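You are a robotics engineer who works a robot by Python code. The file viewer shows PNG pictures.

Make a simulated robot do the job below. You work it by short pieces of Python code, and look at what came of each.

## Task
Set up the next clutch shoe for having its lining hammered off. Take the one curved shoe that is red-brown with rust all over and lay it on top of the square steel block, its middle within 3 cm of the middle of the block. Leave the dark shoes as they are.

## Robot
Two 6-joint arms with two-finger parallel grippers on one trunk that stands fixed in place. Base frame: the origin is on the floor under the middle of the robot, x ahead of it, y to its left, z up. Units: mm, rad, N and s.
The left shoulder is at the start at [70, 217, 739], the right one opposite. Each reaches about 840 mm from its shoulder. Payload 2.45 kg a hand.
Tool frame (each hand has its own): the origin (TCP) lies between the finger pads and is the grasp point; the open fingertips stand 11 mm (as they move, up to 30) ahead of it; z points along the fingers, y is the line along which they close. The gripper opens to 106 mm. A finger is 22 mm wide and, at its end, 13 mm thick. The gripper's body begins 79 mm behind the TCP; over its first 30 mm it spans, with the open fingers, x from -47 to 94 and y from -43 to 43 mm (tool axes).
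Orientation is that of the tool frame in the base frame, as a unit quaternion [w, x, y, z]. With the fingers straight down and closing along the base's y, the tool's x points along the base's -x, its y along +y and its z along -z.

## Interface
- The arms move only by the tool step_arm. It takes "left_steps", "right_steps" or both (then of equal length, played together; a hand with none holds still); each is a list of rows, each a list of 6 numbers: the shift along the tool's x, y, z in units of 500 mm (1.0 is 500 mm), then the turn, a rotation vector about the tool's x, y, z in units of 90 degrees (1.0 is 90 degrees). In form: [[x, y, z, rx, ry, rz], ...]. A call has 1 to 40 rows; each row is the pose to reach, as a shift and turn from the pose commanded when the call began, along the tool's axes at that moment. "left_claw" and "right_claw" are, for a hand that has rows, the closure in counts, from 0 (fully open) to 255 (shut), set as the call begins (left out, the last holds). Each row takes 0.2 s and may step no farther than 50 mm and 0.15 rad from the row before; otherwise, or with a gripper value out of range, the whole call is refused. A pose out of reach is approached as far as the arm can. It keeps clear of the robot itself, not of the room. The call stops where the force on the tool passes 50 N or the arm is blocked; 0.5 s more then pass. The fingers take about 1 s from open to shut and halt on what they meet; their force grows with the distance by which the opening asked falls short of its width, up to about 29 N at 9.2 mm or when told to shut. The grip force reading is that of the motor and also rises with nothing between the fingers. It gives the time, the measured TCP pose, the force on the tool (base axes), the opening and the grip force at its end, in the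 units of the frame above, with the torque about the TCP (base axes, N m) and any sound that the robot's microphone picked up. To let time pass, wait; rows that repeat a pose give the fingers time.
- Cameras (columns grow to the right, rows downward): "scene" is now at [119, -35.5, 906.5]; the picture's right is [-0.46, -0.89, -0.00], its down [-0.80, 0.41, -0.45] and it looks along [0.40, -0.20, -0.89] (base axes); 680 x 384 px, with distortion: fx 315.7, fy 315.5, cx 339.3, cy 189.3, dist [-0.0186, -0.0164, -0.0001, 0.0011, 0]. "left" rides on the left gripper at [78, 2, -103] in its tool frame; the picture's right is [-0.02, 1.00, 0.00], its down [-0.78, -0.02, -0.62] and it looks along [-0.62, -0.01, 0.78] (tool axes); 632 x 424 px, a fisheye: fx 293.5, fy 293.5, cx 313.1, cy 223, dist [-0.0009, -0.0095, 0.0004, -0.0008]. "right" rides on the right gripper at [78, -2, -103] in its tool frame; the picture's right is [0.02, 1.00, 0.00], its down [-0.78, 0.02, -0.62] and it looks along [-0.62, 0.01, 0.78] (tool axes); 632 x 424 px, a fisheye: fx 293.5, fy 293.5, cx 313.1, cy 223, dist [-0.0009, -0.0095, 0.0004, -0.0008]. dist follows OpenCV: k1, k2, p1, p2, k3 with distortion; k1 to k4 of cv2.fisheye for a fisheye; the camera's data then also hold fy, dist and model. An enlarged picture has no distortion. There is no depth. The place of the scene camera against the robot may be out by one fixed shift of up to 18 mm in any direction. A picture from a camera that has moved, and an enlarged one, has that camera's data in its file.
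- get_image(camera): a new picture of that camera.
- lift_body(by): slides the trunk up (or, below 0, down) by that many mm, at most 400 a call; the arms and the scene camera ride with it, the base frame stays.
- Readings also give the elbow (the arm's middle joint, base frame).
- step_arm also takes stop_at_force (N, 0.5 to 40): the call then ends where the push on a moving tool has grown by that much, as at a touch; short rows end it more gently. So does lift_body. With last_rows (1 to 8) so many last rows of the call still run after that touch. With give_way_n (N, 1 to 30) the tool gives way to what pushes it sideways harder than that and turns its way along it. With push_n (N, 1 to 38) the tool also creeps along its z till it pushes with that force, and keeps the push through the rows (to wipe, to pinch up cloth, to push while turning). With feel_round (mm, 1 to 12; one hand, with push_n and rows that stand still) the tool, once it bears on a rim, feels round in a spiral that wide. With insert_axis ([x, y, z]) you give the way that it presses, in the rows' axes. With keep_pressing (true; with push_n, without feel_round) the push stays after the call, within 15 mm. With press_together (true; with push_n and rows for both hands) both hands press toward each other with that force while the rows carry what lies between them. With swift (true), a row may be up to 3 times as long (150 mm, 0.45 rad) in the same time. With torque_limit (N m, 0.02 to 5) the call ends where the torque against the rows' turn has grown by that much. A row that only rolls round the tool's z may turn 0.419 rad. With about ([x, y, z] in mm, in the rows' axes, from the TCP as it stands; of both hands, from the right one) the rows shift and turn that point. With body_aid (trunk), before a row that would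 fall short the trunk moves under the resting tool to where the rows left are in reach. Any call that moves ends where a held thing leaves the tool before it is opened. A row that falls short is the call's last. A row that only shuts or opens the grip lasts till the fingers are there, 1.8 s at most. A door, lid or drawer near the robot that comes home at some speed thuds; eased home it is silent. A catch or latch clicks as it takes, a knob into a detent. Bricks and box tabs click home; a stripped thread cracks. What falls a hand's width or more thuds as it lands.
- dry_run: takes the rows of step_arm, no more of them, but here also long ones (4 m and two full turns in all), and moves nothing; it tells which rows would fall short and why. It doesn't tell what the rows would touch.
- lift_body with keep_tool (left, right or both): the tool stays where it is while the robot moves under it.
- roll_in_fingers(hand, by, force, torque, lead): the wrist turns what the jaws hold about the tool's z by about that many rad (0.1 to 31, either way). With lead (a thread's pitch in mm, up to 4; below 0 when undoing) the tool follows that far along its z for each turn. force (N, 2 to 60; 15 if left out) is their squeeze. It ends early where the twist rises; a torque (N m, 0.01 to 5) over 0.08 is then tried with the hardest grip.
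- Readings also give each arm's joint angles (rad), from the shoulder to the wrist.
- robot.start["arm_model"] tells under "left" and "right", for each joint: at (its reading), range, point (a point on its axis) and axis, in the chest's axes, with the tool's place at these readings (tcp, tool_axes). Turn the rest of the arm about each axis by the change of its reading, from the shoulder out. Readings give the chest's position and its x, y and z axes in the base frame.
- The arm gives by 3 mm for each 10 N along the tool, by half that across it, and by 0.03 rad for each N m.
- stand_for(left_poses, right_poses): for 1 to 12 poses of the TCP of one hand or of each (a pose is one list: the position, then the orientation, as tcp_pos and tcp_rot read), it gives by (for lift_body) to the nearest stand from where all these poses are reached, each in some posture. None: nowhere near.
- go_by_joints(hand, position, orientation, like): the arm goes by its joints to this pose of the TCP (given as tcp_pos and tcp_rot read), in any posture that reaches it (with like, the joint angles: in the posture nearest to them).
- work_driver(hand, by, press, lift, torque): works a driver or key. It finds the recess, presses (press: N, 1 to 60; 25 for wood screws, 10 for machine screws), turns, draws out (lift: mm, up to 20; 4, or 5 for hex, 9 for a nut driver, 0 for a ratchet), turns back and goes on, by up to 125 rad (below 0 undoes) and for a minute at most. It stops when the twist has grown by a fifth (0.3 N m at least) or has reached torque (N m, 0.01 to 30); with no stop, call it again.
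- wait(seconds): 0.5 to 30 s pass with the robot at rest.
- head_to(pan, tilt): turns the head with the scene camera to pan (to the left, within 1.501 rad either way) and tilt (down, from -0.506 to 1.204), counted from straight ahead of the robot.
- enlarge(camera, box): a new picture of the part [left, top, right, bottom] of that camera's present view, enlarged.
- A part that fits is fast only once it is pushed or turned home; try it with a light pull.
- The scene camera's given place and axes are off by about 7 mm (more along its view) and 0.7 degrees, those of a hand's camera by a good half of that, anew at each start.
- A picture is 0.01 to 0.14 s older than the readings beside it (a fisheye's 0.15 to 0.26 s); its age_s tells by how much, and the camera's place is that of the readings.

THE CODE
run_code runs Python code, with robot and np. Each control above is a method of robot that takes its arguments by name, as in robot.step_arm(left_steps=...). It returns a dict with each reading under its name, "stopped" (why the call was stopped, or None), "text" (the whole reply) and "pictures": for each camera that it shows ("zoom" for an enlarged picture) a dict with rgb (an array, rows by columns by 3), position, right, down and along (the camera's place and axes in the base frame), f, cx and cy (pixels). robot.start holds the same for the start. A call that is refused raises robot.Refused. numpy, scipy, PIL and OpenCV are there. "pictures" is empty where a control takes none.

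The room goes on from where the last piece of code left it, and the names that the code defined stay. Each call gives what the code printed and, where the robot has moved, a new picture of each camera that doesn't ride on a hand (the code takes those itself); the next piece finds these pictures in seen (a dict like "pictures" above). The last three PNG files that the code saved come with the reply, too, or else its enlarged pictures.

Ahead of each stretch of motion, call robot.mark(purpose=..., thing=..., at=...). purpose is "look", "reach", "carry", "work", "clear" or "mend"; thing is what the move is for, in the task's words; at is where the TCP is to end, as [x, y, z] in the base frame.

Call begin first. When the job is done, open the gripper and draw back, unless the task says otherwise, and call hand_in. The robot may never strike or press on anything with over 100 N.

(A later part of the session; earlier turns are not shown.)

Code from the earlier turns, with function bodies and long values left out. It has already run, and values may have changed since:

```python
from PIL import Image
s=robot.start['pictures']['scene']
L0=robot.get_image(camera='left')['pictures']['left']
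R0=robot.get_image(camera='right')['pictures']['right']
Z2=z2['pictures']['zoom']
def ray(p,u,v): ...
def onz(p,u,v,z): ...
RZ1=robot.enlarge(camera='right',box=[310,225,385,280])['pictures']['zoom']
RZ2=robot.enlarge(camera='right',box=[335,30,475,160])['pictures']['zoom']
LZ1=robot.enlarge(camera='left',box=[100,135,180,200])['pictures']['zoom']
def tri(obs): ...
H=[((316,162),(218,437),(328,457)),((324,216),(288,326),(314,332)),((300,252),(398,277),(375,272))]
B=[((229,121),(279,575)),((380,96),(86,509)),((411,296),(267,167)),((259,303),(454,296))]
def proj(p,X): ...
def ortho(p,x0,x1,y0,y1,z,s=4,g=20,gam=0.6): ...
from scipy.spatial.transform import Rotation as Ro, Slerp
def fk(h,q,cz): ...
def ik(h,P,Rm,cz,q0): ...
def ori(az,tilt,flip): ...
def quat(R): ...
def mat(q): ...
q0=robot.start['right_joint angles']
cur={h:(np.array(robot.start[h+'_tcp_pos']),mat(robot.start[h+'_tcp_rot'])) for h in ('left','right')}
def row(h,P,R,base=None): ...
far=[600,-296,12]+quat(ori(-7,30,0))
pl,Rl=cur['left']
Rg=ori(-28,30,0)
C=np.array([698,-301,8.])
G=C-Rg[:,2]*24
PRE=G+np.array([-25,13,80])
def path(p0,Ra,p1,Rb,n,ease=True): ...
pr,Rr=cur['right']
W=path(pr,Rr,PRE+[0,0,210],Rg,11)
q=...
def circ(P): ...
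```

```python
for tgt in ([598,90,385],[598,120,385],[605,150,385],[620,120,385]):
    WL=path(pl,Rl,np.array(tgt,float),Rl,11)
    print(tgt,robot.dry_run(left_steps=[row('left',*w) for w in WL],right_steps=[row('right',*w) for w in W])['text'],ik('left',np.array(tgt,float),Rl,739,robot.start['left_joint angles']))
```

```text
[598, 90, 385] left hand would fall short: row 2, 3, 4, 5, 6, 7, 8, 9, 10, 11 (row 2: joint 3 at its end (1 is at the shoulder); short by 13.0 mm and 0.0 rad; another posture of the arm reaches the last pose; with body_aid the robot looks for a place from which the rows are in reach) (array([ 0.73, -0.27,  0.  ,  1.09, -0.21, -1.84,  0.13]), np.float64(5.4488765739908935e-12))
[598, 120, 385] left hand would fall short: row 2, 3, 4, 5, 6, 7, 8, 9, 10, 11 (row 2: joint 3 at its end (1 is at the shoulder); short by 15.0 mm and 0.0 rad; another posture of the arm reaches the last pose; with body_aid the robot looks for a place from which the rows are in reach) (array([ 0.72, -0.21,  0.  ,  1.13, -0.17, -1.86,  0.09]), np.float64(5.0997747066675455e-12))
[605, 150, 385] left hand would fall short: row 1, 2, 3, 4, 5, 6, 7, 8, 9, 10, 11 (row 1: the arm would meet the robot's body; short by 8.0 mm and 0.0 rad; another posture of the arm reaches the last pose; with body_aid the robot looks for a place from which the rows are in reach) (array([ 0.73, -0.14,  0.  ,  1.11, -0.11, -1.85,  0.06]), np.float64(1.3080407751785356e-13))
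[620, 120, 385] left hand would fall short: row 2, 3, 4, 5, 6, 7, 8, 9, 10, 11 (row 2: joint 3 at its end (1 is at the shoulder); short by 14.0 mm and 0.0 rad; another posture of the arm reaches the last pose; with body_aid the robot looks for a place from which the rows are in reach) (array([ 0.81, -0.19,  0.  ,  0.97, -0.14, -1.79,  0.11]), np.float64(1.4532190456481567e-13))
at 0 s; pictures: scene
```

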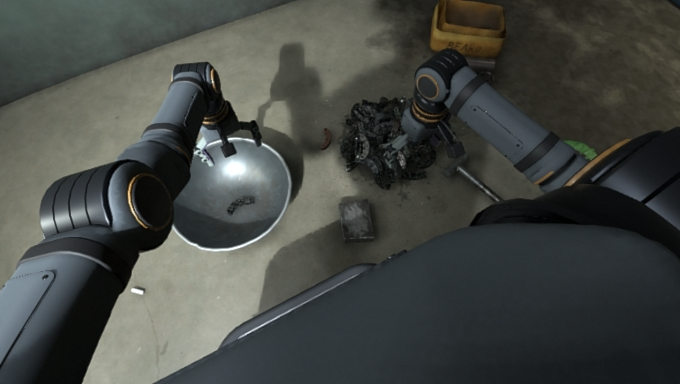

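```python
ql=np.array(robot.start['left_joint angles'])
pf,Rf,_=fk('left',ql,739)
for dq in ([0.15,0.15,0,0.08,0,-0.1,0],[0.12,0.2,0,0.15,0,-0.15,-0.1],[0.08,0.2,0,0.25,0.05,-0.25,-0.15],[0.19,0.1,0,0,0,0,0]):
    WL=[]
    for i in range(1,12):
        t=i/11;u=0.5*t+0.5*(3*t*t-2*t**3)
        p,R,_=fk('left',ql+u*np.array(dq),739);WL.append((p-pf+pl,R@Rf.T@Rl))
    print(dq,WL[-1][0],WL[-1][1][:,2],robot.dry_run(left_steps=[row('left',*w) for w in WL],right_steps=[row('right',*w) for w in W])['text'])
```

```text
[0.15, 0.15, 0, 0.08, 0, -0.1, 0] [686.57 104.98 369.1 ] [ 0.12  0.09 -0.99] every row is in reach
[0.12, 0.2, 0, 0.15, 0, -0.15, -0.1] [688.   141.47 371.29] [ 0.11  0.12 -0.99] every row is in reach
[0.08, 0.2, 0, 0.25, 0.05, -0.25, -0.15] [675.94 133.12 377.74] [ 0.06  0.07 -1.  ] every row is in reach
[0.19, 0.1, 0, 0, 0, 0, 0] [693.67  66.16 371.83] [ 0.18  0.06 -0.98] every row is in reach
at 0 s; pictures: scene
```

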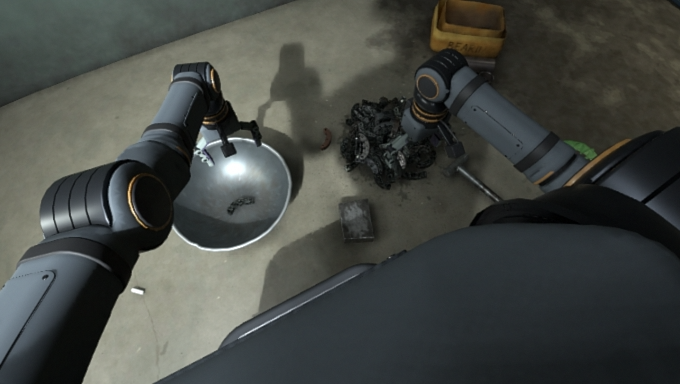

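```python
dq=np.array([0.15,0.14,0,0.15,0,-0.2,-0.05]);WL=[]
for i in range(1,12):
    t=i/11;u=0.5*t+0.5*(3*t*t-2*t**3)
    p,R,_=fk('left',ql+u*dq,739);WL.append((p-pf+pl,R@Rf.T@Rl))
ls=[row('left',*w) for w in WL];rs=[row('right',*w) for w in W]
d=robot.dry_run(left_steps=ls,right_steps=rs)['text'];print(WL[-1][0],d)
assert d.startswith('every')
robot.mark(purpose='reach',thing='rusty clutch shoe',at=[float(v) for v in PRE])
r=robot.step_arm(left_steps=ls,right_steps=rs,right_claw=145)
print(r['text'])
R1=robot.get_image(camera='right')['pictures']['right']
if r['stopped'] is None and r['left_tcp_pos'][2]>370 and r['right_tcp_pos'][2]>305:
    r=robot.lift_body(by=max(-210,r['trunk travel left (down, up)'][0]+1))
    print(r['text'])
R2=robot.get_image(camera='right')['pictures']['right']
L2=robot.get_image(camera='left')['pictures']['left']
Image.fromarray(R2['rgb']).resize((1264,848),Image.LANCZOS).save('R2.png')
Image.fromarray(np.hstack([R1['rgb'],L2['rgb']])).save('L2.png')
```

```text
[682.84 101.18 391.28] every row is in reach
t: 3.2
left_tcp_pos: [682.2, 101.2, 388.9]
left_tcp_rot: [0.048, -0.053, 0.996, 0.045]
left_wrist_force: [0.3, 0.6, -0.1]
left_ft_torque: [0.0, 0.0, 0.0]
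left_finger_gap: 106.2
left_finger_force: 0.1
left_joint angles: [1.152, -0.225, 0.0, 0.372, -0.202, -1.463, 0.323]
left_elbow: [345.7, 150.2, 646.1]
right_tcp_pos: [662.6, -280.0, 325.5]
right_tcp_rot: [0.25, 0.233, 0.937, -0.065]
right_wrist_force: [-0.1, 0.2, -0.2]
right_ft_torque: [0.0, 0.03, 0.02]
right_finger_gap: 45.4
right_finger_force: 0.0
right_joint angles: [0.51, 0.026, 0.0, 1.218, -0.225, -1.26, 0.499]
right_elbow: [240.0, -223.9, 493.0]
left joints allow a turn about the tool's z of: [3.316, -2.618]
right joints allow a turn about the tool's z of: [2.443, -3.491]
trunk travel left (down, up): [-211.0, 729.0]
chest position: [2.8, -0.2, 738.1]
chest axes: [[1.0, 0.0001, -0.004], [-0.0001, 1.0, 0.0005], [0.004, -0.0005, 1.0]]
head pan, tilt: [-0.475, 1.103]
t: 5.7
left_tcp_pos: [681.8, 100.8, 220.7]
left_tcp_rot: [0.048, -0.053, 0.996, 0.045]
left_wrist_force: [0.8, -0.2, -0.5]
left_ft_torque: [0.0, -0.02, 0.02]
left_finger_gap: 106.2
left_finger_force: 0.0
left_joint angles: [1.148, -0.227, 0.0, 0.389, -0.204, -1.473, 0.321]
left_elbow: [347.3, 150.3, 475.6]
right_tcp_pos: [661.2, -280.3, 157.3]
right_tcp_rot: [0.251, 0.233, 0.937, -0.065]
right_wrist_force: [0.6, 0.4, 0.0]
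right_ft_torque: [-0.01, 0.0, 0.0]
right_finger_gap: 45.4
right_finger_force: 0.1
right_joint angles: [0.511, 0.028, 0.0, 1.223, -0.223, -1.267, 0.496]
right_elbow: [239.3, -223.5, 324.2]
right hand out of reach, approached as far as the arm can: row 1 (row 1: the arm would meet the robot's body; short by 39.0 mm and 0.0 rad)
trunk travel left (down, up): [-40.0, 900.0]
chest position: [1.5, -0.2, 568.0]
chest axes: [[1.0, 0.0, -0.0038], [0.0, 1.0, 0.0005], [0.0038, -0.0005, 1.0]]
head pan, tilt: [-0.475, 1.105]
at 6 s; pictures: scene, R2.png, L2.png
```

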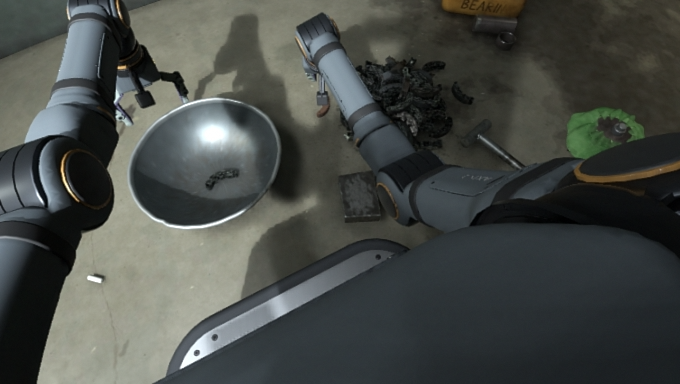

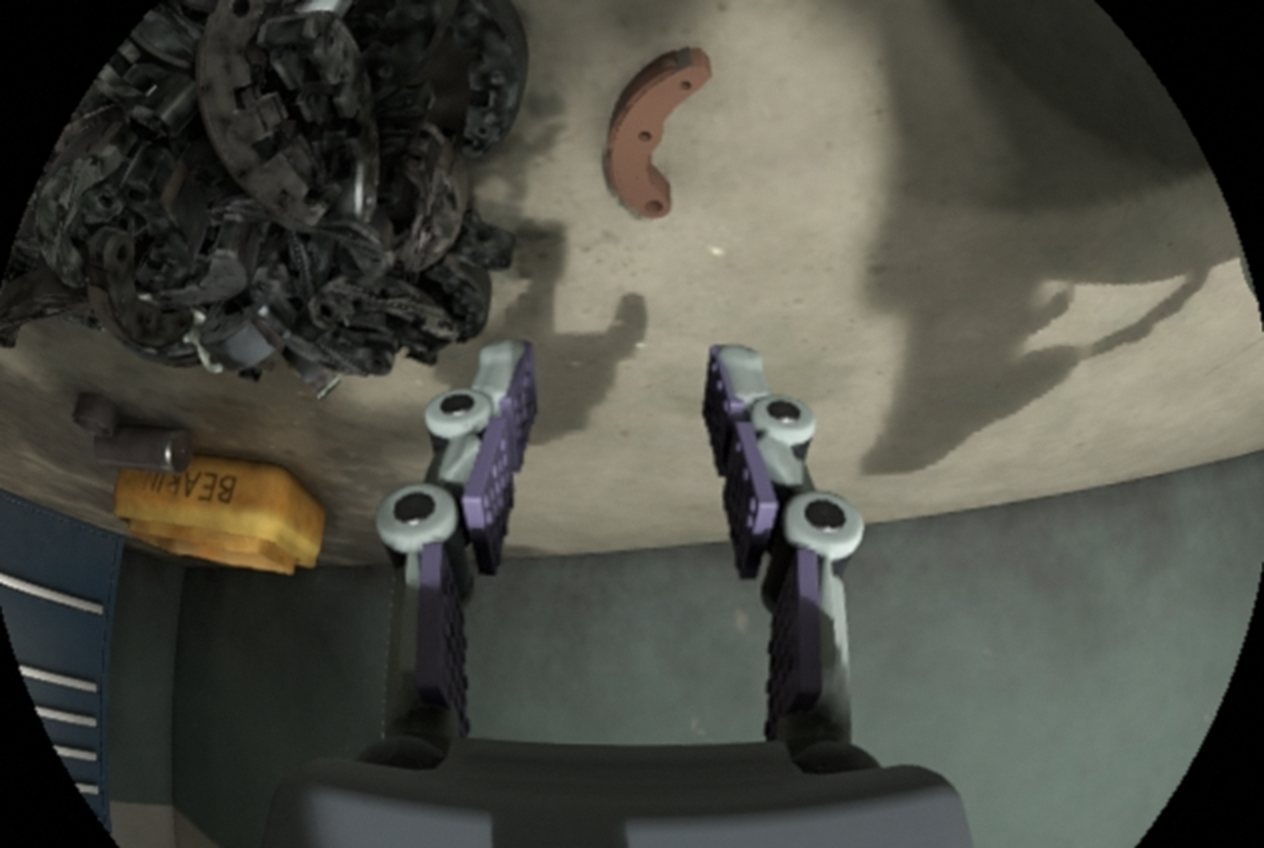

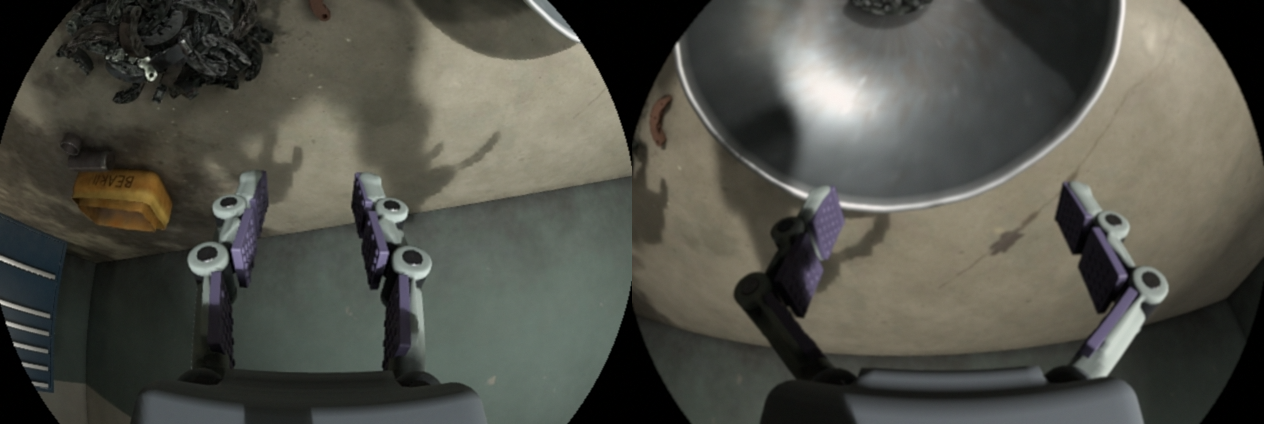

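```python
RZ4=robot.enlarge(camera='right',box=[270,5,380,125])['pictures']['zoom']
RZ5=robot.enlarge(camera='right',box=[220,150,420,300])['pictures']['zoom']
for p in (RZ4,RZ5):print({k:v for k,v in p.items() if k!='rgb'})
Image.fromarray(RZ4['rgb']).save('a.png');Image.fromarray(RZ5['rgb']).save('b.png')
RZ6=robot.enlarge(camera='right',box=[180,0,400,170])['pictures']['zoom']
Image.fromarray(ortho(RZ6,620,760,-380,-230,14,s=5,g=10,gam=0.8)).save('c.png')
```

```text
{'position': array([ 554.8, -226.9,  206. ]), 'right': array([ 0.45,  0.89, -0.01]), 'down': array([ 0.33, -0.15,  0.93]), 'along': array([ 0.83, -0.43, -0.37]), 'f': 1055.5, 'cx': 259.9, 'cy': 998.5, 'age_s': 0.222}
{'position': array([ 554.8, -226.9,  206. ]), 'right': array([ 0.45,  0.89, -0.01]), 'down': array([ 0.33, -0.15,  0.93]), 'along': array([ 0.83, -0.43, -0.37]), 'f': 868.6, 'cx': 292.1, 'cy': 309.2, 'age_s': 0.222}
at 6 s; pictures: a.png, b.png, c.png
```

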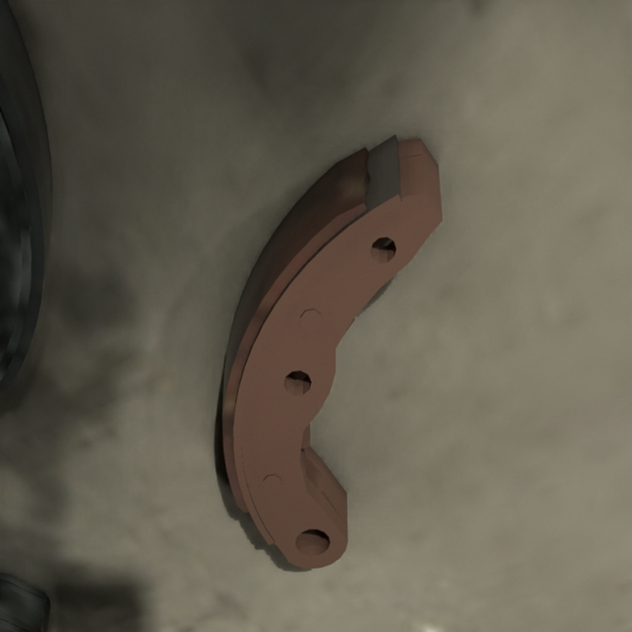

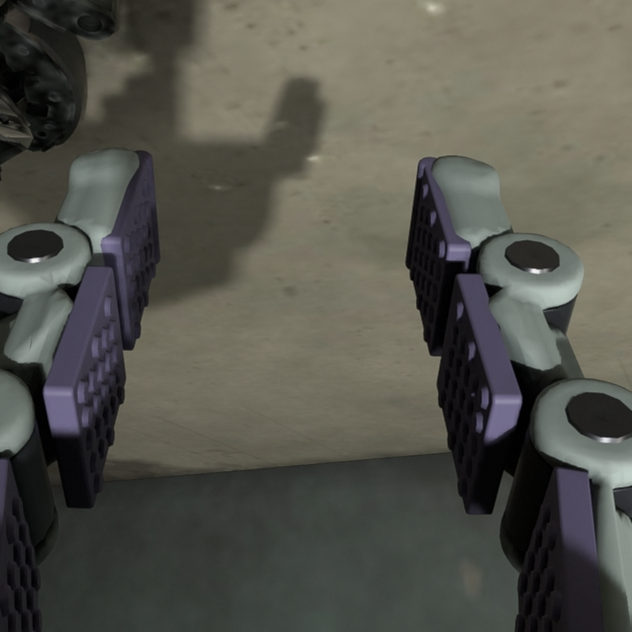

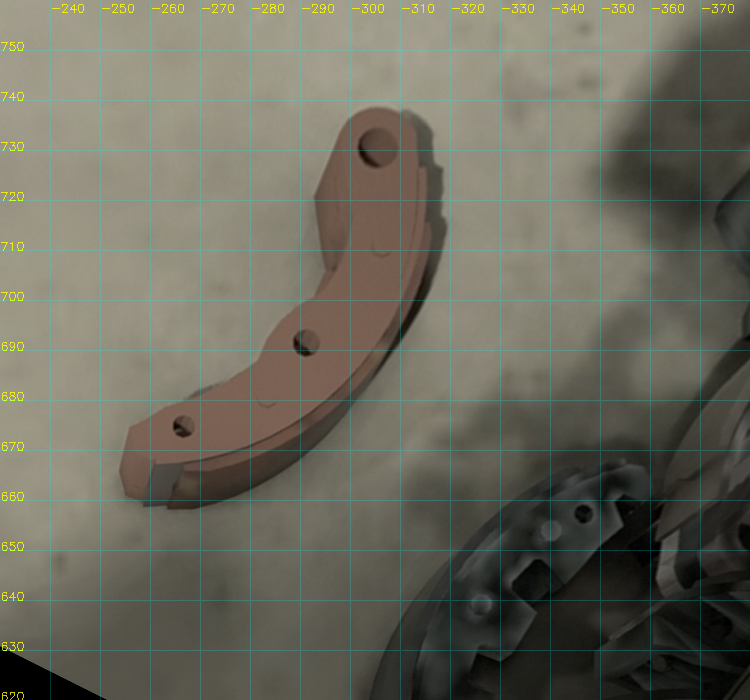

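```python
for (a,b,c),d in zip(H,[(312,541),(298,382),(384,249)]):
    print(tri([(RZ1,*b),(RZ4,*d)]),tri([(RZ1,*b),(LZ1,*c),(RZ4,*d)]),onz(RZ4,*d,14))
# height from a vertical edge
for top,bot in (((401,195),(399,139)),((442,220),(438,166))):
    B_=onz(RZ4,*bot,0);print('edge',B_,[ (z,np.linalg.norm((onz(RZ4,*top,z)-B_)[:2]).round(1)) for z in (12,14,15,16,18)])
def upd(r):
    for h in ('left','right'):cur[h]=(np.array(r[h+'_tcp_pos']),mat(r[h+'_tcp_rot']))
upd(r);pr,Rr=cur['right']
def tool_ray(p,u,v):return Rr.T@(np.array(p['position'])-pr),Rr.T@ray(p,u,v)
for uv,x in (((152,153),11),((159,258),-11),((420,160),11),((407,262),-11)):
    o,d=tool_ray(RZ5,*uv);print(uv,o+d*(x-o[0])/d[0],o+d*(np.sign(d[1])*22.7-o[1])/d[1])
for az,tilt in ((-28,30),(-28,35),(-28,40),(-25,45)):
    R=ori(az,tilt,0);g=C-R[:,2]*24;g[2]=30*np.cos(np.radians(tilt))+11*np.sin(np.radians(tilt))+1.5
    print(az,tilt,g,robot.dry_run(right_steps=[row('right',*w) for w in path(pr,Rr,g,R,5)])['text'])
    for cz in (568,550,540,530):
        q,e=ik('right',g,R,cz,r['right_joint angles']);print('  ',cz,q,round(e,1),fk('right',q,cz)[2][3])
```

```text
(array([ 728.6, -304.5,   15.9]), [0.0, 0.0]) (array([ 730.6, -304.1,   11.9]), [1.5, 3.3, 2.1]) [ 730.37 -305.32   14.  ]
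(array([ 690.9, -290.6,   15.1]), [0.1, 0.1]) (array([ 691.7, -289.9,   11.6]), [1.9, 3.6, 1.9]) [ 691.54 -290.87   14.  ]
(array([ 674.6, -266.3,   14.8]), [0.3, 0.3]) (array([ 675.2, -265.5,   11.4]), [2.2, 3.7, 1.6]) [ 674.85 -266.33   14.  ]
edge [ 667.31 -260.3    -0.  ] [(12, np.float64(1.8)), (14, np.float64(0.6)), (15, np.float64(0.2)), (16, np.float64(0.7)), (18, np.float64(1.9))]
edge [ 674.4  -255.59    0.  ] [(12, np.float64(1.6)), (14, np.float64(0.3)), (15, np.float64(0.3)), (16, np.float64(1.0)), (18, np.float64(2.3))]
(152, 153) [ 11.   -23.99  23.4 ] [ 15.17 -22.7   15.69]
(159, 258) [-11.   -24.72  25.37] [ -2.65 -22.7   13.52]
(420, 160) [11.   19.15 22.72] [ 0.2 22.7 42.6]
(407, 262) [-11.    19.62  25.42] [-23.17  22.7   42.69]
-28 30 [ 687.4  -295.37   32.98] right hand would fall short: row 5 (row 5: the arm is stretched; short by 6.0 mm and 0.0 rad; no clear posture reaches the last pose from here; with body_aid the robot looks for a place from which the rows are in reach)
   568 [ 0.88  0.04  0.    0.19 -0.34 -0.61  0.69] 5.3 [ 316.87 -230.49  402.56]
   550 [ 0.79  0.04  0.    0.41 -0.29 -0.75  0.63] 0.0 [ 301.48 -230.55  363.65]
   540 [ 0.74  0.05  0.    0.53 -0.26 -0.82  0.6 ] 0.0 [ 291.94 -230.91  342.41]
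   530 [ 0.71  0.05  0.    0.62 -0.25 -0.87  0.58] 0.0 [ 285.63 -231.23  325.56]
-28 35 [ 685.85 -294.54   32.38] every row is in reach
   568 [ 0.79  0.03  0.    0.31 -0.44 -0.59  0.78] 0.0 [ 301.64 -226.31  381.59]
   550 [ 0.68  0.03  0.    0.57 -0.36 -0.73  0.68] 0.0 [ 279.02 -226.81  338.56]
   540 [ 0.65  0.03  0.    0.66 -0.34 -0.78  0.66] 0.0 [ 272.5  -227.05  322.31]
   530 [ 0.63  0.03  0.    0.73 -0.33 -0.83  0.63] 0.0 [ 267.5  -227.29  307.77]
-28 40 [ 684.38 -293.76   31.55] every row is in reach
   568 [ 0.68  0.02  0.    0.47 -0.54 -0.58  0.85] 0.0 [ 279.38 -222.67  356.76]
   550 [ 0.61  0.02  0.    0.65 -0.47 -0.68  0.76] 0.0 [ 263.19 -222.96  323.85]
   540 [ 0.58  0.02  0.    0.73 -0.44 -0.72  0.73] 0.0 [ 257.32 -223.11  308.95]
   530 [ 0.56  0.02  0.    0.79 -0.42 -0.76  0.7 ] 0.0 [ 252.64 -223.27  295.23]
-25 45 [ 682.62 -293.83   30.49] every row is in reach
   568 [ 0.59  0.02  0.    0.57 -0.61 -0.51  0.87] 0.0 [ 259.34 -223.17  338.62]
   550 [ 0.53  0.02  0.    0.73 -0.52 -0.59  0.77] 0.0 [ 245.45 -223.49  309.81]
   540 [ 0.51  0.02  0.    0.8  -0.49 -0.63  0.73] 0.0 [ 239.94 -223.66  295.87]
   530 [ 0.49  0.02  0.    0.86 -0.46 -0.67  0.7 ] 0.0 [ 235.43 -223.83  282.79]
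at 6 s; pictures: scene
```

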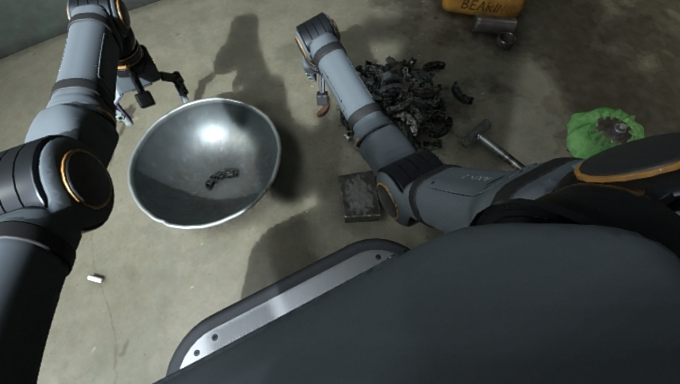

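```python
AZ,TI=-29,36
Rg=ori(AZ,TI,0)
u=np.array([np.cos(np.radians(AZ)),np.sin(np.radians(AZ)),0]);v=np.array([-u[1],u[0],0])
CC=np.array([698.3,-298.8,0])+3.5*v
G=CC-8*u;G[2]=29.5
A1=G-8*u+[0,0,30]
W=path(pr,Rr,A1,Rg,6)
d=robot.dry_run(right_steps=[row('right',*w) for w in W+[(G,Rg),(G+[0,0,-2],Rg)]])['text'];print(G,d)
assert d.startswith('every')
robot.mark(purpose='reach',thing='rusty clutch shoe',at=[float(x) for x in G])
r=robot.step_arm(right_steps=[row('right',*w) for w in W])
print(r['text']);upd(r)
R3=robot.get_image(camera='right')['pictures']['right']
RZ7=robot.enlarge(camera='right',box=[200,60,430,290])['pictures']['zoom']
Image.fromarray(R3['rgb']).resize((1264,848),Image.LANCZOS).save('R2.png')
Image.fromarray(RZ7['rgb']).save('a.png')
Image.fromarray(ortho(RZ7,620,760,-380,-230,15,s=5,g=10,gam=0.8)).save('c.png')
```

```text
[ 693.   -291.86   29.5 ] right hand would fall short: row 7, 8 (row 7: the arm is stretched; short by 7.0 mm and 0.0 rad; no clear posture reaches the last pose from here; with body_aid the robot looks for a place from which the rows are in reach)
Traceback (most recent call last):
  File "code17", line 10, in <module>
    assert d.startswith('every')
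           ~~~~~~~~~~~~^^^^^^^^^
AssertionError
at 6 s; pictures: scene
```

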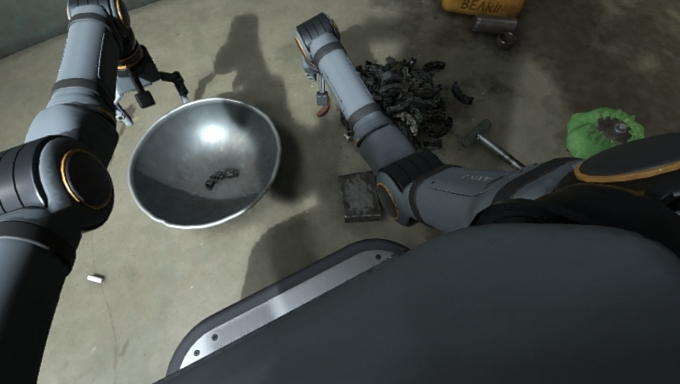

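```python
for TI in (32,34,36):
    Rg=ori(AZ,TI,0)
    for dz in (22,26,30):
        q,e=ik('right',G+[0,0,dz],Rg,568,r['right_joint angles'])
        print(TI,dz,q,round(e,1),fk('right',q,568-dz)[2][3],robot.dry_run(right_steps=[row('right',*w) for w in path(pr,Rr,G+[0,0,dz],Rg,5)])['text'][:100])
sc=seen['scene']
for uv in [(370,239),(400,247),(290,270),(200,325)]:print([onz(sc,*uv,z).round() for z in (150,200,250)])
```

```text
32 22 [ 0.83  0.03  0.    0.33 -0.36 -0.69  0.71] 0.0 [ 308.31 -226.34  368.2 ] every row is in reach
32 26 [ 0.79  0.03  0.    0.41 -0.35 -0.73  0.69] 0.0 [ 302.05 -226.46  356.11] every row is in reach
32 30 [ 0.77  0.03  0.    0.47 -0.33 -0.76  0.68] 0.0 [ 297.61 -226.56  346.71] every row is in reach
34 22 [ 0.77  0.03  0.    0.42 -0.39 -0.7   0.73] 0.0 [ 297.99 -224.96  355.08] every row is in reach
34 26 [ 0.75  0.03  0.    0.48 -0.38 -0.73  0.71] 0.0 [ 293.52 -225.05  345.88] every row is in reach
34 30 [ 0.73  0.03  0.    0.52 -0.37 -0.75  0.7 ] 0.0 [ 289.91 -225.14  337.84] every row is in reach
36 22 [ 0.73  0.02  0.    0.48 -0.43 -0.69  0.76] 0.0 [ 290.26 -223.55  346.16] every row is in reach
36 26 [ 0.71  0.02  0.    0.52 -0.41 -0.72  0.74] 0.0 [ 286.47 -223.63  338.06] every row is in reach
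36 30 [ 0.7   0.02  0.    0.56 -0.4  -0.74  0.72] 0.0 [ 283.26 -223.7   330.71] every row is in reach
[array([ 257., -173.,  150.]), array([ 245., -161.,  200.]), array([ 233., -149.,  250.])]
[array([ 217., -215.,  150.]), array([ 209., -200.,  200.]), array([ 200., -185.,  250.])]
[array([273., -12., 150.]), array([259., -14., 200.]), array([246., -16., 250.])]
[array([256., 164., 150.]), array([245., 147., 200.]), array([233., 130., 250.])]
at 6 s; pictures: scene
```

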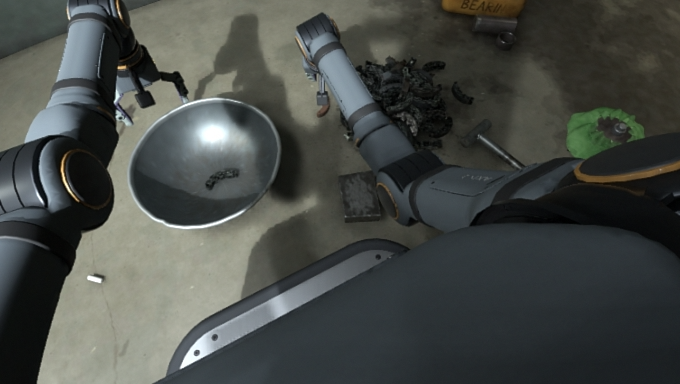

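```python
TI=34;Rg=ori(AZ,TI,0)
A1=G+[0,0,30]
W=path(pr,Rr,A1,Rg,6)
robot.mark(purpose='reach',thing='rusty clutch shoe',at=[float(x) for x in G])
r=robot.step_arm(right_steps=[row('right',*w) for w in W])
print(r['text']);upd(r)
R3=robot.get_image(camera='right')['pictures']['right']
RZ7=robot.enlarge(camera='right',box=[200,60,430,290])['pictures']['zoom']
Image.fromarray(R3['rgb']).resize((1264,848),Image.LANCZOS).save('R2.png')
Image.fromarray(RZ7['rgb']).save('a.png')
Image.fromarray(ortho(RZ7,620,760,-380,-230,15,s=5,g=10,gam=0.8)).save('c.png')
```

```text
t: 7.4
left_tcp_pos: [681.5, 100.5, 220.8]
left_tcp_rot: [0.048, -0.053, 0.996, 0.045]
left_wrist_force: [-0.5, -0.1, -0.1]
left_ft_torque: [0.0, -0.01, -0.01]
left_finger_gap: 106.2
left_finger_force: 0.2
left_joint angles: [1.148, -0.225, 0.0, 0.386, -0.204, -1.47, 0.321]
left_elbow: [347.3, 150.3, 475.6]
right_tcp_pos: [693.8, -292.1, 56.9]
right_tcp_rot: [0.282, 0.238, 0.927, -0.073]
right_wrist_force: [-0.3, -0.2, -0.2]
right_ft_torque: [-0.02, -0.01, 0.01]
right_finger_gap: 45.4
right_finger_force: 0.0
right_joint angles: [0.717, 0.03, 0.0, 0.553, -0.353, -0.768, 0.682]
right_elbow: [286.3, -226.3, 364.4]
right joints allow a turn about the tool's z of: [2.269, -3.665]
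trunk travel left (down, up): [-40.0, 900.0]
chest position: [1.6, -0.2, 568.2]
chest axes: [[1.0, 0.0, -0.0041], [0.0, 1.0, 0.0005], [0.0041, -0.0005, 1.0]]
head pan, tilt: [-0.475, 1.103]
at 7 s; pictures: scene, R2.png, a.png, c.png
```

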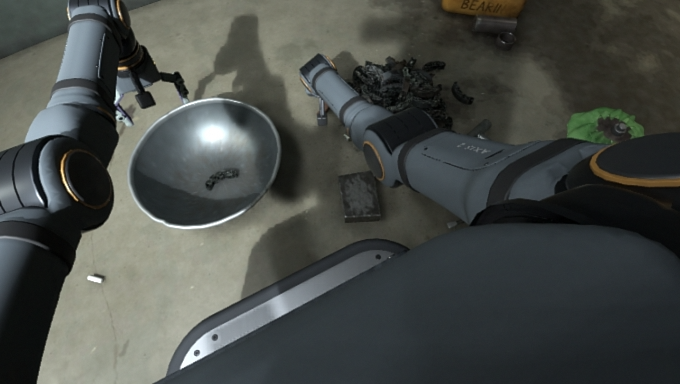

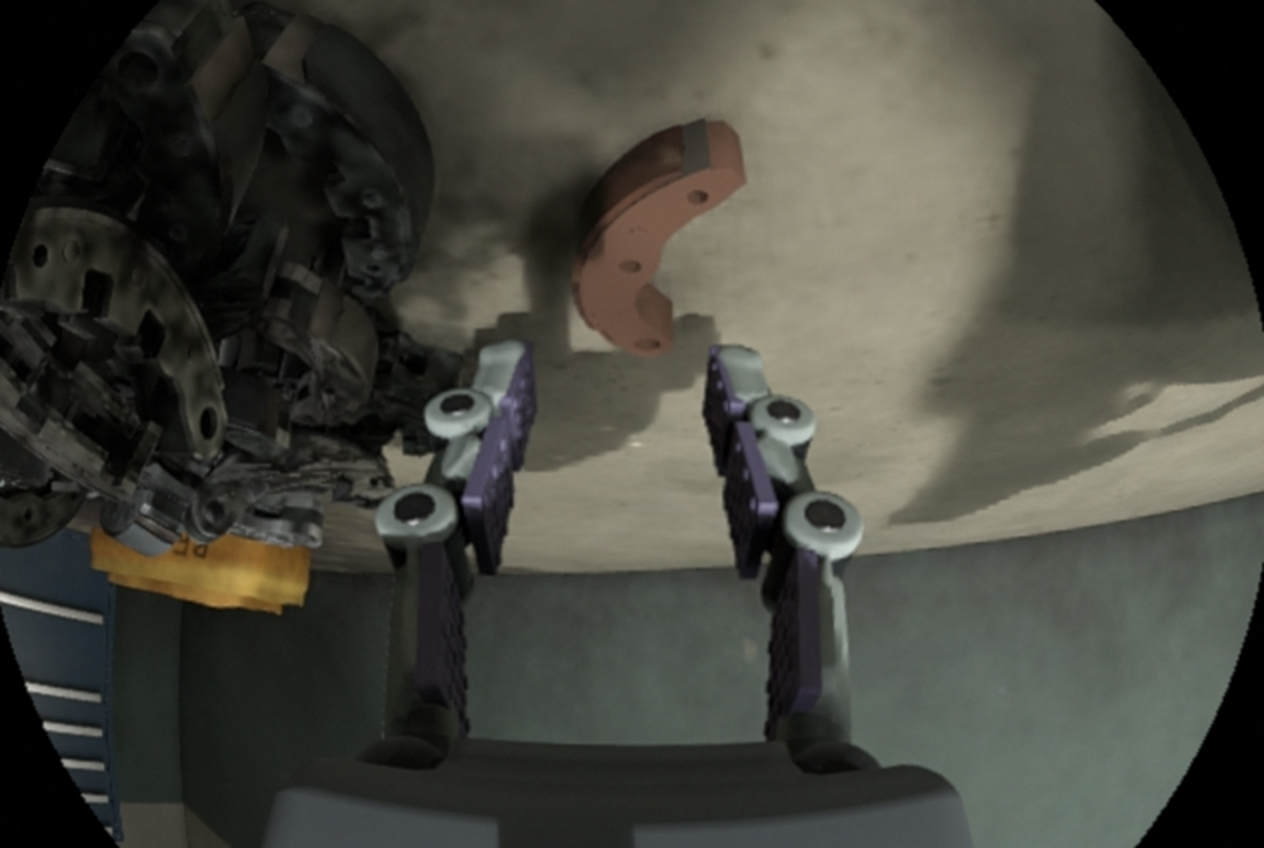

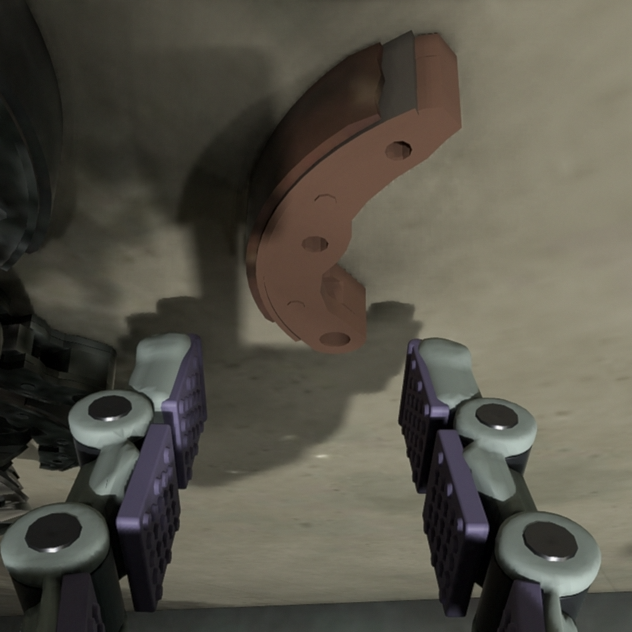

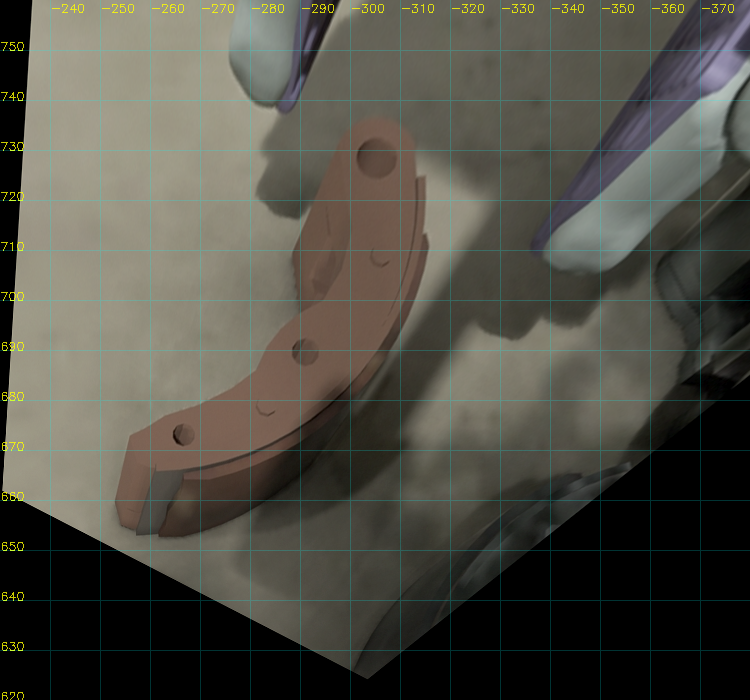

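```python
r=robot.lift_body(by=-27.5,stop_at_force=6)
print(r['text']);upd(r)
RZ8=robot.enlarge(camera='right',box=[200,100,430,300])['pictures']['zoom']
Image.fromarray(RZ8['rgb']).save('a.png')
if r['stopped'] is None and r['right_tcp_pos'][2]<31.5:
    r=robot.step_arm(right_steps=[[0]*6],right_claw=255)
    print(r['text']);upd(r)
    RZ9=robot.enlarge(camera='right',box=[200,100,430,300])['pictures']['zoom']
    Image.fromarray(RZ9['rgb']).save('b.png')
```

```text
t: 9.8
left_tcp_pos: [683.3, 101.0, 192.4]
left_tcp_rot: [0.048, -0.053, 0.996, 0.045]
left_wrist_force: [0.7, 0.4, -0.2]
left_ft_torque: [-0.01, 0.0, 0.0]
left_finger_gap: 106.2
left_finger_force: 0.0
left_joint angles: [1.148, -0.225, 0.0, 0.386, -0.204, -1.47, 0.321]
left_elbow: [346.0, 151.7, 447.0]
right_tcp_pos: [695.5, -290.4, 30.0]
right_tcp_rot: [0.282, 0.238, 0.927, -0.072]
right_wrist_force: [0.1, 0.2, 0.7]
right_ft_torque: [-0.01, -0.01, 0.01]
right_finger_gap: 45.4
right_finger_force: 0.2
right_joint angles: [0.719, 0.03, 0.0, 0.553, -0.353, -0.766, 0.682]
right_elbow: [287.9, -224.5, 339.2]
trunk travel left (down, up): [-13.0, 927.0]
chest position: [2.1, -0.4, 541.3]
chest axes: [[1.0, 0.0, -0.004], [0.0, 1.0, 0.0005], [0.004, -0.0005, 1.0]]
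head pan, tilt: [-0.475, 1.103]
t: 10.8
left_tcp_pos: [683.2, 101.1, 192.3]
left_tcp_rot: [0.048, -0.053, 0.996, 0.045]
left_wrist_force: [-0.1, -0.5, 0.2]
left_mean force: [0.16, 0.04, 0.13]
left_ft_torque: [0.02, -0.02, 0.01]
left_finger_gap: 106.2
left_finger_force: 0.0
left_joint angles: [1.148, -0.225, 0.0, 0.384, -0.204, -1.47, 0.321]
left_elbow: [346.0, 151.7, 447.0]
right_tcp_pos: [694.9, -291.4, 30.3]
right_tcp_rot: [0.284, 0.238, 0.926, -0.074]
right_wrist_force: [-2.0, 1.1, 3.2]
right_mean force: [-0.52, 0.56, 2.24]
right_ft_torque: [-0.04, 0.04, -0.04]
right_finger_gap: 23.7
right_finger_force: 28.7
right_joint angles: [0.714, 0.028, 0.0, 0.56, -0.361, -0.768, 0.688]
right_elbow: [287.3, -221.5, 335.8]
right joints allow a turn about the tool's z of: [2.269, -3.665]
trunk travel left (down, up): [-13.0, 927.0]
chest position: [1.9, -0.3, 541.3]
chest axes: [[1.0, 0.0, -0.0037], [0.0, 1.0, 0.0003], [0.0037, -0.0003, 1.0]]
head pan, tilt: [-0.475, 1.103]
at 11 s; pictures: scene, a.png, b.png
```

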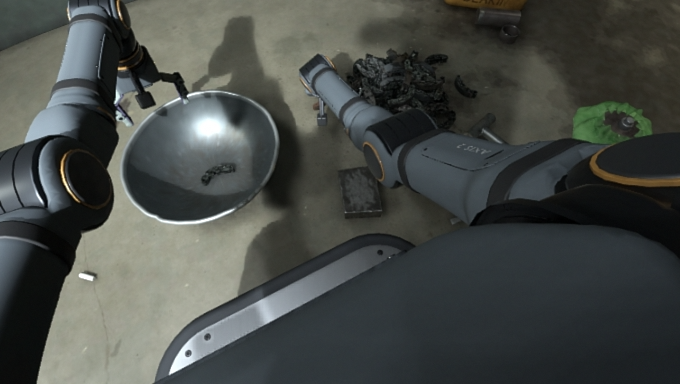

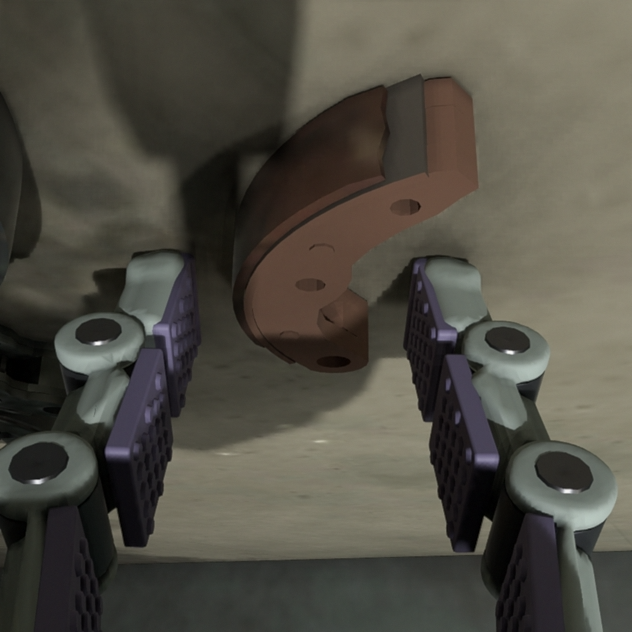

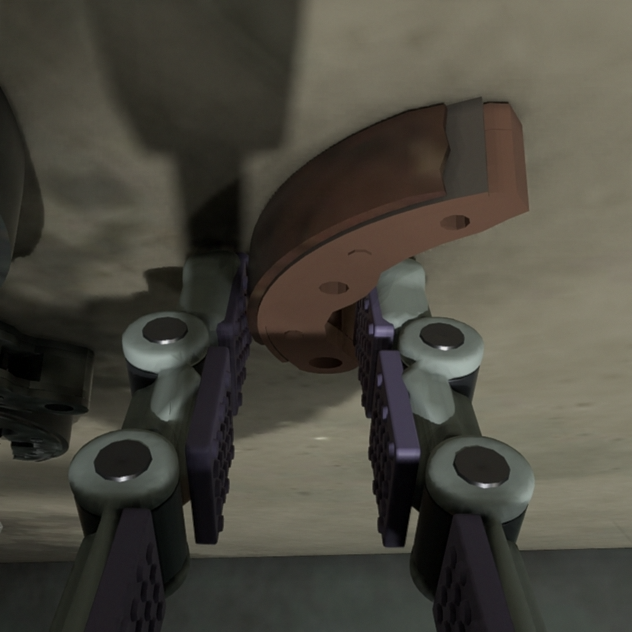

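```python
pg,Rgr=cur['right']
holes=np.array([onz(RZ9,*uv,15) for uv in [(326,362),(334,288),(455,222)]])
print(holes,np.linalg.norm(holes[0]-holes[1]),np.linalg.norm(holes[1]-holes[2]))
robot.mark(purpose='carry',thing='rusty clutch shoe',at=[385.,-236.,70.])
r=robot.lift_body(by=100)
print(r['text']);upd(r)
RZ10=robot.enlarge(camera='right',box=[200,100,430,300])['pictures']['zoom']
Image.fromarray(RZ10['rgb']).save('b.png')
Z3=robot.enlarge(camera='scene',box=[310,160,410,240])['pictures']['zoom']
Image.fromarray(Z3['rgb']).save('a.png')
```

```text
[[ 732.53 -307.2    15.  ]
 [ 695.78 -287.18   15.  ]
 [ 682.68 -260.09   15.  ]] 41.85664300164644 30.090488377192
t: 12.8
left_tcp_pos: [683.1, 101.3, 291.2]
left_tcp_rot: [0.049, -0.053, 0.996, 0.045]
left_wrist_force: [0.4, -0.2, 0.3]
left_ft_torque: [-0.01, 0.03, 0.0]
left_finger_gap: 106.2
left_finger_force: 0.1
left_joint angles: [1.141, -0.225, 0.0, 0.398, -0.204, -1.473, 0.319]
left_elbow: [345.3, 148.1, 545.6]
right_tcp_pos: [693.5, -292.2, 129.2]
right_tcp_rot: [0.284, 0.238, 0.926, -0.073]
right_wrist_force: [-0.7, -0.2, -0.7]
right_ft_torque: [-0.04, 0.0, 0.0]
right_finger_gap: 23.0
right_finger_force: 28.7
right_joint angles: [0.712, 0.028, 0.0, 0.562, -0.36, -0.766, 0.686]
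right_elbow: [286.7, -225.1, 435.4]
trunk travel left (down, up): [-113.0, 827.0]
chest position: [2.5, -0.7, 640.1]
chest axes: [[1.0, 0.0, -0.0043], [0.0, 1.0, 0.0006], [0.0043, -0.0006, 1.0]]
head pan, tilt: [-0.475, 1.103]
at 13 s; pictures: scene, b.png, a.png
```

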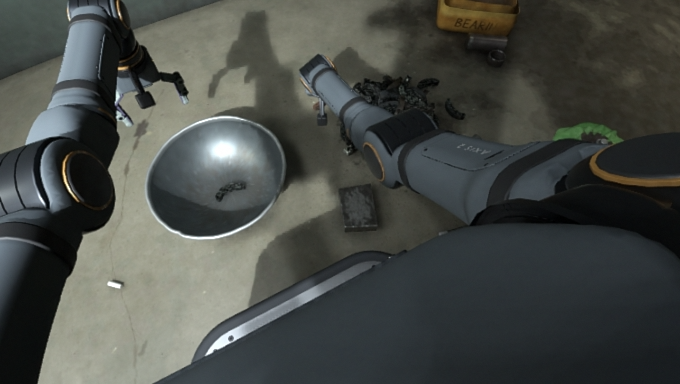

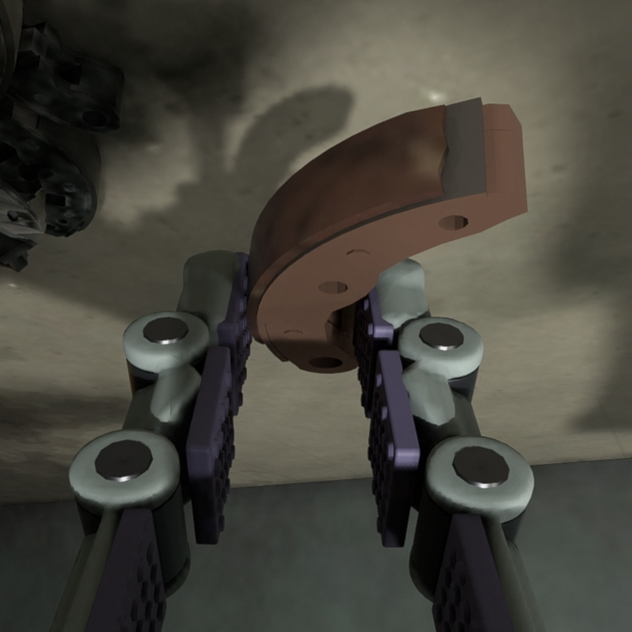

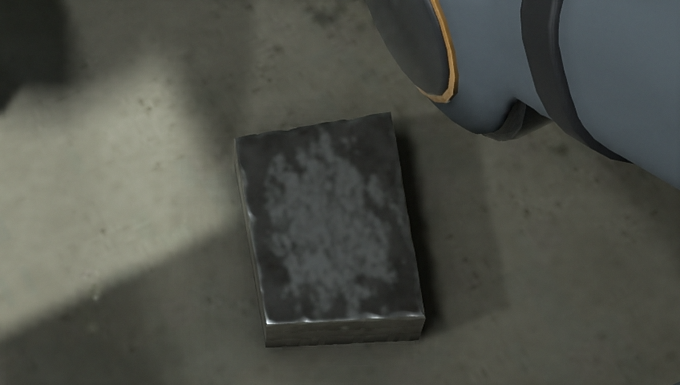

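```python
for z in (35,39,43):
    print(z,np.mean([onz(RZ2,*b,z) for a,b in B],0),np.mean([onz(Z2,*a,z) for a,b in B],0),np.mean([onz(Z3,*a,z) for a in [(234,139),(390,112),(424,316),(266,323)]],0))
for top,bot in (((266,323),(265,347)),((424,316),(419,340))):
    B_=onz(Z3,*bot,0);print([ (z,np.linalg.norm((onz(Z3,*top,z)-B_)[:2]).round(1)) for z in (30,34,38,42,46,50)])
BC=np.array([387.,-230.,39.])
Mt=Rgr.T@(np.array([702,-285,0.])-pg)   # shoe's middle, underside, in tool frame
pr,Rr=cur['right']
for az in (20,28,35,45):
    Rp=Ro.from_euler('z',az-AZ,degrees=True).as_matrix()@Rgr
    Pp=BC-Rp@Mt
    W=path(pr,Rr,Pp+[0,0,30],Rp,12)
    print(az,Pp,robot.dry_run(right_steps=[row('right',*w) for w in W+[(Pp+[0,0,-8],Rp),(Pp+[0,0,60],Rp),(Pp+[0,0,130],Rp)]])['text'])
```

```text
35 [ 387.88 -230.6    35.  ] [ 396.12 -233.61   35.  ] [ 396.33 -233.05   35.  ]
39 [ 386.95 -231.98   39.  ] [ 394.85 -232.71   39.  ] [ 394.89 -232.02   39.  ]
43 [ 386.02 -233.35   43.  ] [ 393.58 -231.8    43.  ] [ 393.46 -230.99   43.  ]
[(30, np.float64(3.4)), (34, np.float64(1.9)), (38, np.float64(0.5)), (42, np.float64(0.9)), (46, np.float64(2.4)), (50, np.float64(3.8))]
[(30, np.float64(3.3)), (34, np.float64(2.0)), (38, np.float64(1.4)), (42, np.float64(2.2)), (46, np.float64(3.5)), (50, np.float64(4.9))]
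20 [ 387.17 -239.56   69.3 ] every row is in reach
28 [ 388.5  -239.44   69.3 ] every row is in reach
35 [ 389.64 -239.19   69.3 ] every row is in reach
45 [ 391.2  -238.59   69.3 ] every row is in reach
at 13 s; pictures: scene
```

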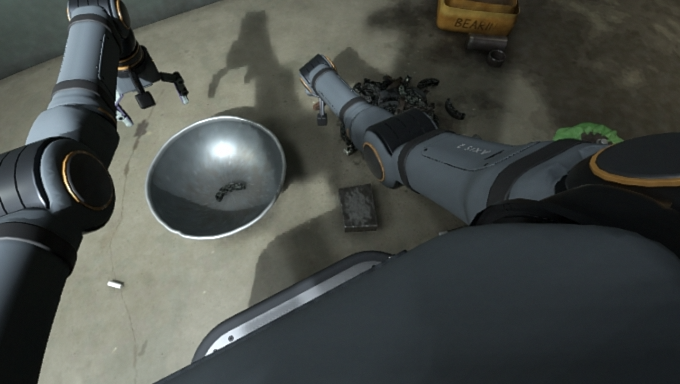

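```python
BC=np.array([388.,-230.,39.])
Rp=Ro.from_euler('z',25-AZ,degrees=True).as_matrix()@Rgr
Pp=BC-Rp@Mt
n=13;W=[]
sl=Slerp([0,1],Ro.from_matrix([Rr,Rp]))
for i in range(1,n+1):
    t=i/n;e=0.35*t+0.65*(3*t*t-2*t**3)
    P=pr+(Pp-pr)*e;P[2]=pr[2]+(Pp[2]+18-pr[2])*t**3
    W.append((P,sl(e).as_matrix()))
rs=[row('right',*w) for w in W]
d=robot.dry_run(right_steps=rs)['text'];print(d);assert d.startswith('every')
robot.mark(purpose='carry',thing='rusty clutch shoe',at=[float(x) for x in Pp])
r=robot.step_arm(right_steps=rs)
print(r['text']);upd(r)
R4=robot.get_image(camera='right')['pictures']['right']
Image.fromarray(R4['rgb']).resize((1264,848),Image.LANCZOS).save('R2.png')
RZ11=robot.enlarge(camera='right',box=[150,30,480,300])['pictures']['zoom']
Image.fromarray(ortho(RZ11,300,480,-320,-150,39,s=4,g=10,gam=0.8)).save('c.png')
Z4=robot.enlarge(camera='scene',box=[310,160,410,240])['pictures']['zoom']
Image.fromarray(Z4['rgb']).save('a.png')
```

```text
every row is in reach
t: 16.6
left_tcp_pos: [681.0, 100.2, 291.8]
left_tcp_rot: [0.048, -0.053, 0.996, 0.045]
left_wrist_force: [-0.3, -0.4, -0.8]
left_ft_torque: [0.03, -0.01, -0.01]
left_finger_gap: 106.2
left_finger_force: 0.0
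left_joint angles: [1.143, -0.227, 0.0, 0.393, -0.204, -1.475, 0.321]
left_elbow: [347.2, 148.6, 547.8]
right_tcp_pos: [391.0, -238.5, 85.6]
right_tcp_rot: [0.287, -0.206, 0.933, 0.064]
right_wrist_force: [1.0, 0.5, -0.9]
right_ft_torque: [0.01, 0.0, -0.02]
right_finger_gap: 23.0
right_finger_force: 28.5
right_joint angles: [-0.45, 0.293, 0.0, 1.792, 0.565, -0.787, -0.52]
right_elbow: [-30.9, -305.0, 369.7]
right joints allow a turn about the tool's z of: [3.491, -2.443]
trunk travel left (down, up): [-113.0, 827.0]
chest position: [2.4, -0.7, 639.4]
chest axes: [[1.0, 0.0, -0.0028], [0.0, 1.0, 0.0008], [0.0028, -0.0008, 1.0]]
head pan, tilt: [-0.475, 1.103]
at 17 s; pictures: scene, R2.png, c.png, a.png
```

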